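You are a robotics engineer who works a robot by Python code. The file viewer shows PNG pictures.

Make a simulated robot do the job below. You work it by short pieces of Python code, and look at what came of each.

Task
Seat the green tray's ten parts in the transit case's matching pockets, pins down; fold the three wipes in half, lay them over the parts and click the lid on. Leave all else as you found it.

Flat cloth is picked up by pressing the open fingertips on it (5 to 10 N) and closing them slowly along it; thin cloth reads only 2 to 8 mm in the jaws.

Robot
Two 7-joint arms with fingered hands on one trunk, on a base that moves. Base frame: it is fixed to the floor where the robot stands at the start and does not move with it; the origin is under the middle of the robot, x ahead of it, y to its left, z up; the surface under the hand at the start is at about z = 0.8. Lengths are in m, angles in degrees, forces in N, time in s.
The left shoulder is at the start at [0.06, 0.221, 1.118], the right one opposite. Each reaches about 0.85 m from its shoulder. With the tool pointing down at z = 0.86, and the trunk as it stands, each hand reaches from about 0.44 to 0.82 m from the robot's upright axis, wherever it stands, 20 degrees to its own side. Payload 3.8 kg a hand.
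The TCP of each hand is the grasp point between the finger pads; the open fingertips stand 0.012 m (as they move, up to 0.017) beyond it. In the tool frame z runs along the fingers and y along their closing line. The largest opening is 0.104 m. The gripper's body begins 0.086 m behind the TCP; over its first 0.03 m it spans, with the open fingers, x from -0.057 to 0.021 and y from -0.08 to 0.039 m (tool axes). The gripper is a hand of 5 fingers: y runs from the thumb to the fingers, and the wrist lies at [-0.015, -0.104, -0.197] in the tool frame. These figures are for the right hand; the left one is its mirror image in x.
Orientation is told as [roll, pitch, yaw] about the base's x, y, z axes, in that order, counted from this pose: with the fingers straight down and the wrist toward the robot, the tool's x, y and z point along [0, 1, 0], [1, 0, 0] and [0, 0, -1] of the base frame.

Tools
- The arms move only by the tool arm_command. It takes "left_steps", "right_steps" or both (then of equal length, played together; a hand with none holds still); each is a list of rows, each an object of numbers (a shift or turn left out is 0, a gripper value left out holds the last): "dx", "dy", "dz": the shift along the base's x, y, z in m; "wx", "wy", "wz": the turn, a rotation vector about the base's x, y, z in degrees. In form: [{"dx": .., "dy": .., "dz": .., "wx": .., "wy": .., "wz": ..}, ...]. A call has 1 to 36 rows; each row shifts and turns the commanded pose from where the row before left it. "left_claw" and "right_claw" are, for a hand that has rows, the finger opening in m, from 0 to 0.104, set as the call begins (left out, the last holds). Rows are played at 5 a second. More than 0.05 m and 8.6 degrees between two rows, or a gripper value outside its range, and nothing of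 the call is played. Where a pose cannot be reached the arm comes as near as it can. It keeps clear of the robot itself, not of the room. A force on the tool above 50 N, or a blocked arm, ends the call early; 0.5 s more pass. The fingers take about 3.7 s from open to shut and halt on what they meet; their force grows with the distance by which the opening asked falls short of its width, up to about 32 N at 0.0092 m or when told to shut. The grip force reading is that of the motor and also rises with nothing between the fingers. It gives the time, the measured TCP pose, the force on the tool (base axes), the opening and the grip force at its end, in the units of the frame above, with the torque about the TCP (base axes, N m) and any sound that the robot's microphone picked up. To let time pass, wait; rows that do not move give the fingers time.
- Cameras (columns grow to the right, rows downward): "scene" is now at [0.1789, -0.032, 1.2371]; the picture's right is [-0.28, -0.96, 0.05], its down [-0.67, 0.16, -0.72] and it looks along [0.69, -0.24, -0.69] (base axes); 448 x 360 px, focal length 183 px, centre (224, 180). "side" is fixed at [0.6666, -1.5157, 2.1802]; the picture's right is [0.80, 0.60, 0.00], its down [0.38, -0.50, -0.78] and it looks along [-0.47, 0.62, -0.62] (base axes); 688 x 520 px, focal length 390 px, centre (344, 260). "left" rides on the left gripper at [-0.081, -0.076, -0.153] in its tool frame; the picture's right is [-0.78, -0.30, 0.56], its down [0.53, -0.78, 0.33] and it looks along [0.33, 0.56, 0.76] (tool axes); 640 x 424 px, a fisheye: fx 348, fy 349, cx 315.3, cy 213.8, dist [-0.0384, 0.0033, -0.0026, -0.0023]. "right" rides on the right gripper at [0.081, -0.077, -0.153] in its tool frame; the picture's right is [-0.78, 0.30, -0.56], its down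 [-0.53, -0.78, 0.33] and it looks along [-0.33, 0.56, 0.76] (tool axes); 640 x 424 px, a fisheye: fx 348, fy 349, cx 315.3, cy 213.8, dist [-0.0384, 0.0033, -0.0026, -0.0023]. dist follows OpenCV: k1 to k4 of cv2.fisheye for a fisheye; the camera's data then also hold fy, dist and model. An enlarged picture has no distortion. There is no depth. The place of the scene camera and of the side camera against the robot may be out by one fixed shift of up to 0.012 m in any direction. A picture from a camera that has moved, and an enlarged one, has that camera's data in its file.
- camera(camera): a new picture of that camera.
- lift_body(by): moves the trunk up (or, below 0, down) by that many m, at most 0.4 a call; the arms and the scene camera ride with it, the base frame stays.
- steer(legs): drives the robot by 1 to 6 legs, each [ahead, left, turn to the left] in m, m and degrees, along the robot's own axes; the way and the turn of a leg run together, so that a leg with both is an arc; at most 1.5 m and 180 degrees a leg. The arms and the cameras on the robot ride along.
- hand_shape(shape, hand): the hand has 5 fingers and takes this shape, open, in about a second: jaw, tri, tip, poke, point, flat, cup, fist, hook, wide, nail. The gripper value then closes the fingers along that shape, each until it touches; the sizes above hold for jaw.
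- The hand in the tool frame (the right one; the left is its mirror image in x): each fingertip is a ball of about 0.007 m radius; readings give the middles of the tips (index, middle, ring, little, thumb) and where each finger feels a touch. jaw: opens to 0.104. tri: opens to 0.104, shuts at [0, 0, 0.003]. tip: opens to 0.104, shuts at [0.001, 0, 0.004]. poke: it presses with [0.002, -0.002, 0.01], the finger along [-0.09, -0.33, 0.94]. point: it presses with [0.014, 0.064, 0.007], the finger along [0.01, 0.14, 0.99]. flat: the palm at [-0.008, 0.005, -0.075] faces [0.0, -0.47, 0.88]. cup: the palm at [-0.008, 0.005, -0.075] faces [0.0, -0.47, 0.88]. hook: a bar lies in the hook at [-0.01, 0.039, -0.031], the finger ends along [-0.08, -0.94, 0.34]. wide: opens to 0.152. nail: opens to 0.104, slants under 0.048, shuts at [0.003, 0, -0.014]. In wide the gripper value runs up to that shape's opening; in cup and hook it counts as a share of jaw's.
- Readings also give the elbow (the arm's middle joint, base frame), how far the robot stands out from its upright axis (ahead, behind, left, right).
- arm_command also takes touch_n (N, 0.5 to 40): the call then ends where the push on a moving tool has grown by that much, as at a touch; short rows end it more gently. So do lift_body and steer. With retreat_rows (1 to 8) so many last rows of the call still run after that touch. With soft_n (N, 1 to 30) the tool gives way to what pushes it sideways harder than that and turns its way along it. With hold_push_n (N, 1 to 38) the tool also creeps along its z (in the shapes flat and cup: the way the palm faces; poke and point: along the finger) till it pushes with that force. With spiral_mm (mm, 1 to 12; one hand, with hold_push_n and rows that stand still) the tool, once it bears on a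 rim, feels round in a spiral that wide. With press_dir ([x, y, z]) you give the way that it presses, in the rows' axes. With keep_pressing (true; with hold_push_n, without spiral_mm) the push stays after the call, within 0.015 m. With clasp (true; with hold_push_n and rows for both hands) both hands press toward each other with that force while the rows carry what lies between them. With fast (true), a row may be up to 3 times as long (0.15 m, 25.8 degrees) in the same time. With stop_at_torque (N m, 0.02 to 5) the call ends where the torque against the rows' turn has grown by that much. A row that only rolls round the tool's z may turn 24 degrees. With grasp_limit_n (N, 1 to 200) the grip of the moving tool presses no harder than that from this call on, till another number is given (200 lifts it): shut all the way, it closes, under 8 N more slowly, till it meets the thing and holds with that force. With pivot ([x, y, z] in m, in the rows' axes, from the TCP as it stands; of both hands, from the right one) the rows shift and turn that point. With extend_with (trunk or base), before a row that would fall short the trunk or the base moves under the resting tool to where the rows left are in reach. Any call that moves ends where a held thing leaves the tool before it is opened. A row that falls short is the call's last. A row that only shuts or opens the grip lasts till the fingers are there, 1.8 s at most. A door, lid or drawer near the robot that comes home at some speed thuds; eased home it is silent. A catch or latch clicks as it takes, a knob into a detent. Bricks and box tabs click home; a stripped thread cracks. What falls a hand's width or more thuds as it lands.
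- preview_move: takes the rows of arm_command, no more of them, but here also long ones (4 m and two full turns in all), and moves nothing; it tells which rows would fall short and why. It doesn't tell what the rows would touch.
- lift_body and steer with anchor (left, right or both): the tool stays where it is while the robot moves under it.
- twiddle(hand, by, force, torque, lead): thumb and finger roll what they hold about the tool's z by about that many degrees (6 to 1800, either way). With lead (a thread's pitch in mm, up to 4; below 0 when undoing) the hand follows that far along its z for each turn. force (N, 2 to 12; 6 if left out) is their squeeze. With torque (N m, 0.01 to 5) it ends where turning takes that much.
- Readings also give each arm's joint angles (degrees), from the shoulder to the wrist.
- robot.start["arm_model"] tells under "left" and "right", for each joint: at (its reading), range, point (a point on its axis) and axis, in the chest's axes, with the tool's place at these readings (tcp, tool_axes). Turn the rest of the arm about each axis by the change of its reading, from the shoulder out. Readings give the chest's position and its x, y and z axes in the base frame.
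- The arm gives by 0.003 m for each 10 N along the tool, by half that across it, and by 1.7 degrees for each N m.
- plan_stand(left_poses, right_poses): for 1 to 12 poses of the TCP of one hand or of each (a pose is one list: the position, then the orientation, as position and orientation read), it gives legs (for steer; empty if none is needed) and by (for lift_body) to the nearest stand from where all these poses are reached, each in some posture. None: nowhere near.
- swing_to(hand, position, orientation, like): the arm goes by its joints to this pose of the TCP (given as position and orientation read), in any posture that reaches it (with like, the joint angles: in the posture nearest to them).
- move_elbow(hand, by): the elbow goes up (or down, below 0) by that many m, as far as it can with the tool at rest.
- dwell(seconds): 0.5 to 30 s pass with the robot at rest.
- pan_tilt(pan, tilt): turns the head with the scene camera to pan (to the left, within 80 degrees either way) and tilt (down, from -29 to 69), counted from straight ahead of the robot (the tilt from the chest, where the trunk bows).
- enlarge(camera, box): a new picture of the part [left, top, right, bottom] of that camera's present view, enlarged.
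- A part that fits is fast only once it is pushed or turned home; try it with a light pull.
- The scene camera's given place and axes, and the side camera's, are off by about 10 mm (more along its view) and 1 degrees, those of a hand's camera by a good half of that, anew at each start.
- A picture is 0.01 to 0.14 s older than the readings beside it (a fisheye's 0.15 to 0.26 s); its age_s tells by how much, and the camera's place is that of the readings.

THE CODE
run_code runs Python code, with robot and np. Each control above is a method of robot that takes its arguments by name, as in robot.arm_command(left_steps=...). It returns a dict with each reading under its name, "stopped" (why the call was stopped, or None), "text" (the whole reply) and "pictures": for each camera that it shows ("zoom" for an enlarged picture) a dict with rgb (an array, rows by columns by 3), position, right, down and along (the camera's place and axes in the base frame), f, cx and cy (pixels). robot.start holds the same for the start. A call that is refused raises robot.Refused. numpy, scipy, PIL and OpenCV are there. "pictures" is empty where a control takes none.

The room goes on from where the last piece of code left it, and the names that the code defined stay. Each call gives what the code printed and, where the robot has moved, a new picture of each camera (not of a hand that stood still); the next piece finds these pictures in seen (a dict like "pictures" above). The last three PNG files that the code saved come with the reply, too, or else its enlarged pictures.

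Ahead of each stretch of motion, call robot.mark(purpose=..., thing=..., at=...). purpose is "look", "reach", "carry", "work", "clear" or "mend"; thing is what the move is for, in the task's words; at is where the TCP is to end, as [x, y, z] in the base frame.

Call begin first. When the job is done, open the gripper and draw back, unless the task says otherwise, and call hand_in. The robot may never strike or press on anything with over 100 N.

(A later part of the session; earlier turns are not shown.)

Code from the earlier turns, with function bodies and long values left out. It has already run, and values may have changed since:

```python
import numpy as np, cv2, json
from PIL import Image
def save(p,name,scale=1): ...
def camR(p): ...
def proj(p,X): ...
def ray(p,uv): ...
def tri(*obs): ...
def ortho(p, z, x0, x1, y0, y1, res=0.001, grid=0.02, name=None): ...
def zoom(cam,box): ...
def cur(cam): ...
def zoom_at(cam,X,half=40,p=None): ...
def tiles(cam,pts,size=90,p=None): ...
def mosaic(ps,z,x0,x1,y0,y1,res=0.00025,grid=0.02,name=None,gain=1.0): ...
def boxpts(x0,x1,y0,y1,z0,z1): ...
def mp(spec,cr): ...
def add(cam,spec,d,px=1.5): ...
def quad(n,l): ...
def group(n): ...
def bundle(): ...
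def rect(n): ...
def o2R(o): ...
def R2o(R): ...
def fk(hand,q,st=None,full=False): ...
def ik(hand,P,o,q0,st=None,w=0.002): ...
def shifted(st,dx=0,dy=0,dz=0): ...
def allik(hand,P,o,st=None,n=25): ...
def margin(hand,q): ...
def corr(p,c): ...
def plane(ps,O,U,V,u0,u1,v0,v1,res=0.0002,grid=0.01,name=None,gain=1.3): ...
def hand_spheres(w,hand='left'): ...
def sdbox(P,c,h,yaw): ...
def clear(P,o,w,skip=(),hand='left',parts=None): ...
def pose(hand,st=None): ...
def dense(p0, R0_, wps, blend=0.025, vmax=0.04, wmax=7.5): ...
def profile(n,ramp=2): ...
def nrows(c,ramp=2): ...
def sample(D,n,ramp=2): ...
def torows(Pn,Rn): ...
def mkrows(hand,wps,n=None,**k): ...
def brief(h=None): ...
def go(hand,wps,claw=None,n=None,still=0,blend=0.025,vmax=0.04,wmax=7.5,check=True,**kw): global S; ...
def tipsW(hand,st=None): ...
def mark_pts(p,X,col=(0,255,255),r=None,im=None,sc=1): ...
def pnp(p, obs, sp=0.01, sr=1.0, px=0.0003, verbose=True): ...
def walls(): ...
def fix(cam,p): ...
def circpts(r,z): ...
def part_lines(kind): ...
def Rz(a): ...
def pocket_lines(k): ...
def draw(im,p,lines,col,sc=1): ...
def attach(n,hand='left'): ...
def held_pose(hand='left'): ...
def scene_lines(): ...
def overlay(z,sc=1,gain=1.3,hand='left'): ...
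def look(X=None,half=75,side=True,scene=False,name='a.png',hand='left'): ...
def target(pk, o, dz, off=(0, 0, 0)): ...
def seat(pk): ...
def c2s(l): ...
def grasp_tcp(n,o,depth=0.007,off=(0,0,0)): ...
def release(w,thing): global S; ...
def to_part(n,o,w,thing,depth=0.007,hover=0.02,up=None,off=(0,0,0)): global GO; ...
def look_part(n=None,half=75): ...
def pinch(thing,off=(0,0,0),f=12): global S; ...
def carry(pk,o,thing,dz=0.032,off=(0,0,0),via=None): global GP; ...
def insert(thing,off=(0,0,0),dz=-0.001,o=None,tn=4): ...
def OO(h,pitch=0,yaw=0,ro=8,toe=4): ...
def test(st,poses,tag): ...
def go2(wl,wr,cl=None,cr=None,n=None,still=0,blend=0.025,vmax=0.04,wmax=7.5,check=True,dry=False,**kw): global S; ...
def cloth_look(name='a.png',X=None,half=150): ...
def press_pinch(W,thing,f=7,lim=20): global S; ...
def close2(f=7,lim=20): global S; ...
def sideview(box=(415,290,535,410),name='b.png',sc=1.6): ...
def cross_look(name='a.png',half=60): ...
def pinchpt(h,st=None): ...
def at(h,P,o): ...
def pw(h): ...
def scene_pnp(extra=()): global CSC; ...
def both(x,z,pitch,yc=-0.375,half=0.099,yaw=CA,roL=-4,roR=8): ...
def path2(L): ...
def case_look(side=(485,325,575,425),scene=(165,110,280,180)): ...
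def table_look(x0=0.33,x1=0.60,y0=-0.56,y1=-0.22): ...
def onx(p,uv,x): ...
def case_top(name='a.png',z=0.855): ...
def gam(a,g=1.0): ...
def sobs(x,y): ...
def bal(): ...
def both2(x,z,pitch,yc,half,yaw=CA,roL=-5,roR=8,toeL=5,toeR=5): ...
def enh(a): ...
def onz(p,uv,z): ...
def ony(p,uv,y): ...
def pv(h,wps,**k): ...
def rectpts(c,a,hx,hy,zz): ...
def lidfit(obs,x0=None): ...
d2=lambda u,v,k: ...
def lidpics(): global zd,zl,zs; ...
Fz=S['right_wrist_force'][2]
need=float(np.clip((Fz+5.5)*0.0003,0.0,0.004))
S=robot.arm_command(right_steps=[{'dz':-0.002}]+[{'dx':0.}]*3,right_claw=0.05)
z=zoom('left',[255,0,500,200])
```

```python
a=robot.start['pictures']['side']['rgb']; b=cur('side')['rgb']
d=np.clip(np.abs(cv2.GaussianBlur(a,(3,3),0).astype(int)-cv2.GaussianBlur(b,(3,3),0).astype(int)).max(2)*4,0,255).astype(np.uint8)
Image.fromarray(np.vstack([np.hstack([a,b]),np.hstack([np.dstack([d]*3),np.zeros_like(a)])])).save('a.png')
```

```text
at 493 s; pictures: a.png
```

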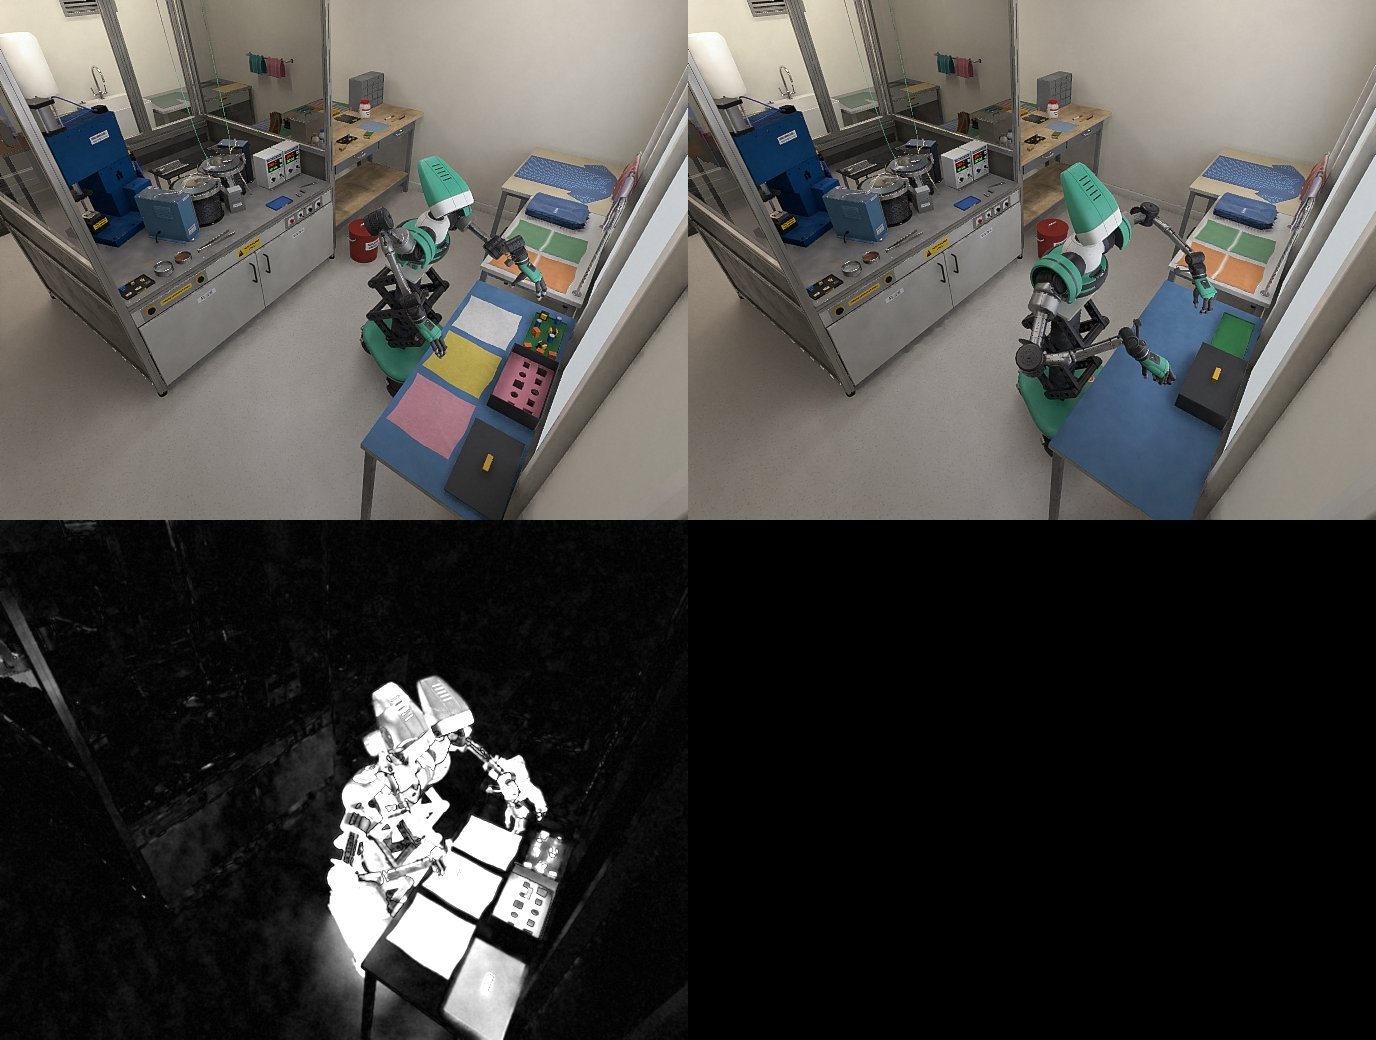

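Request:
hand_in()

```text
Handed in.
```

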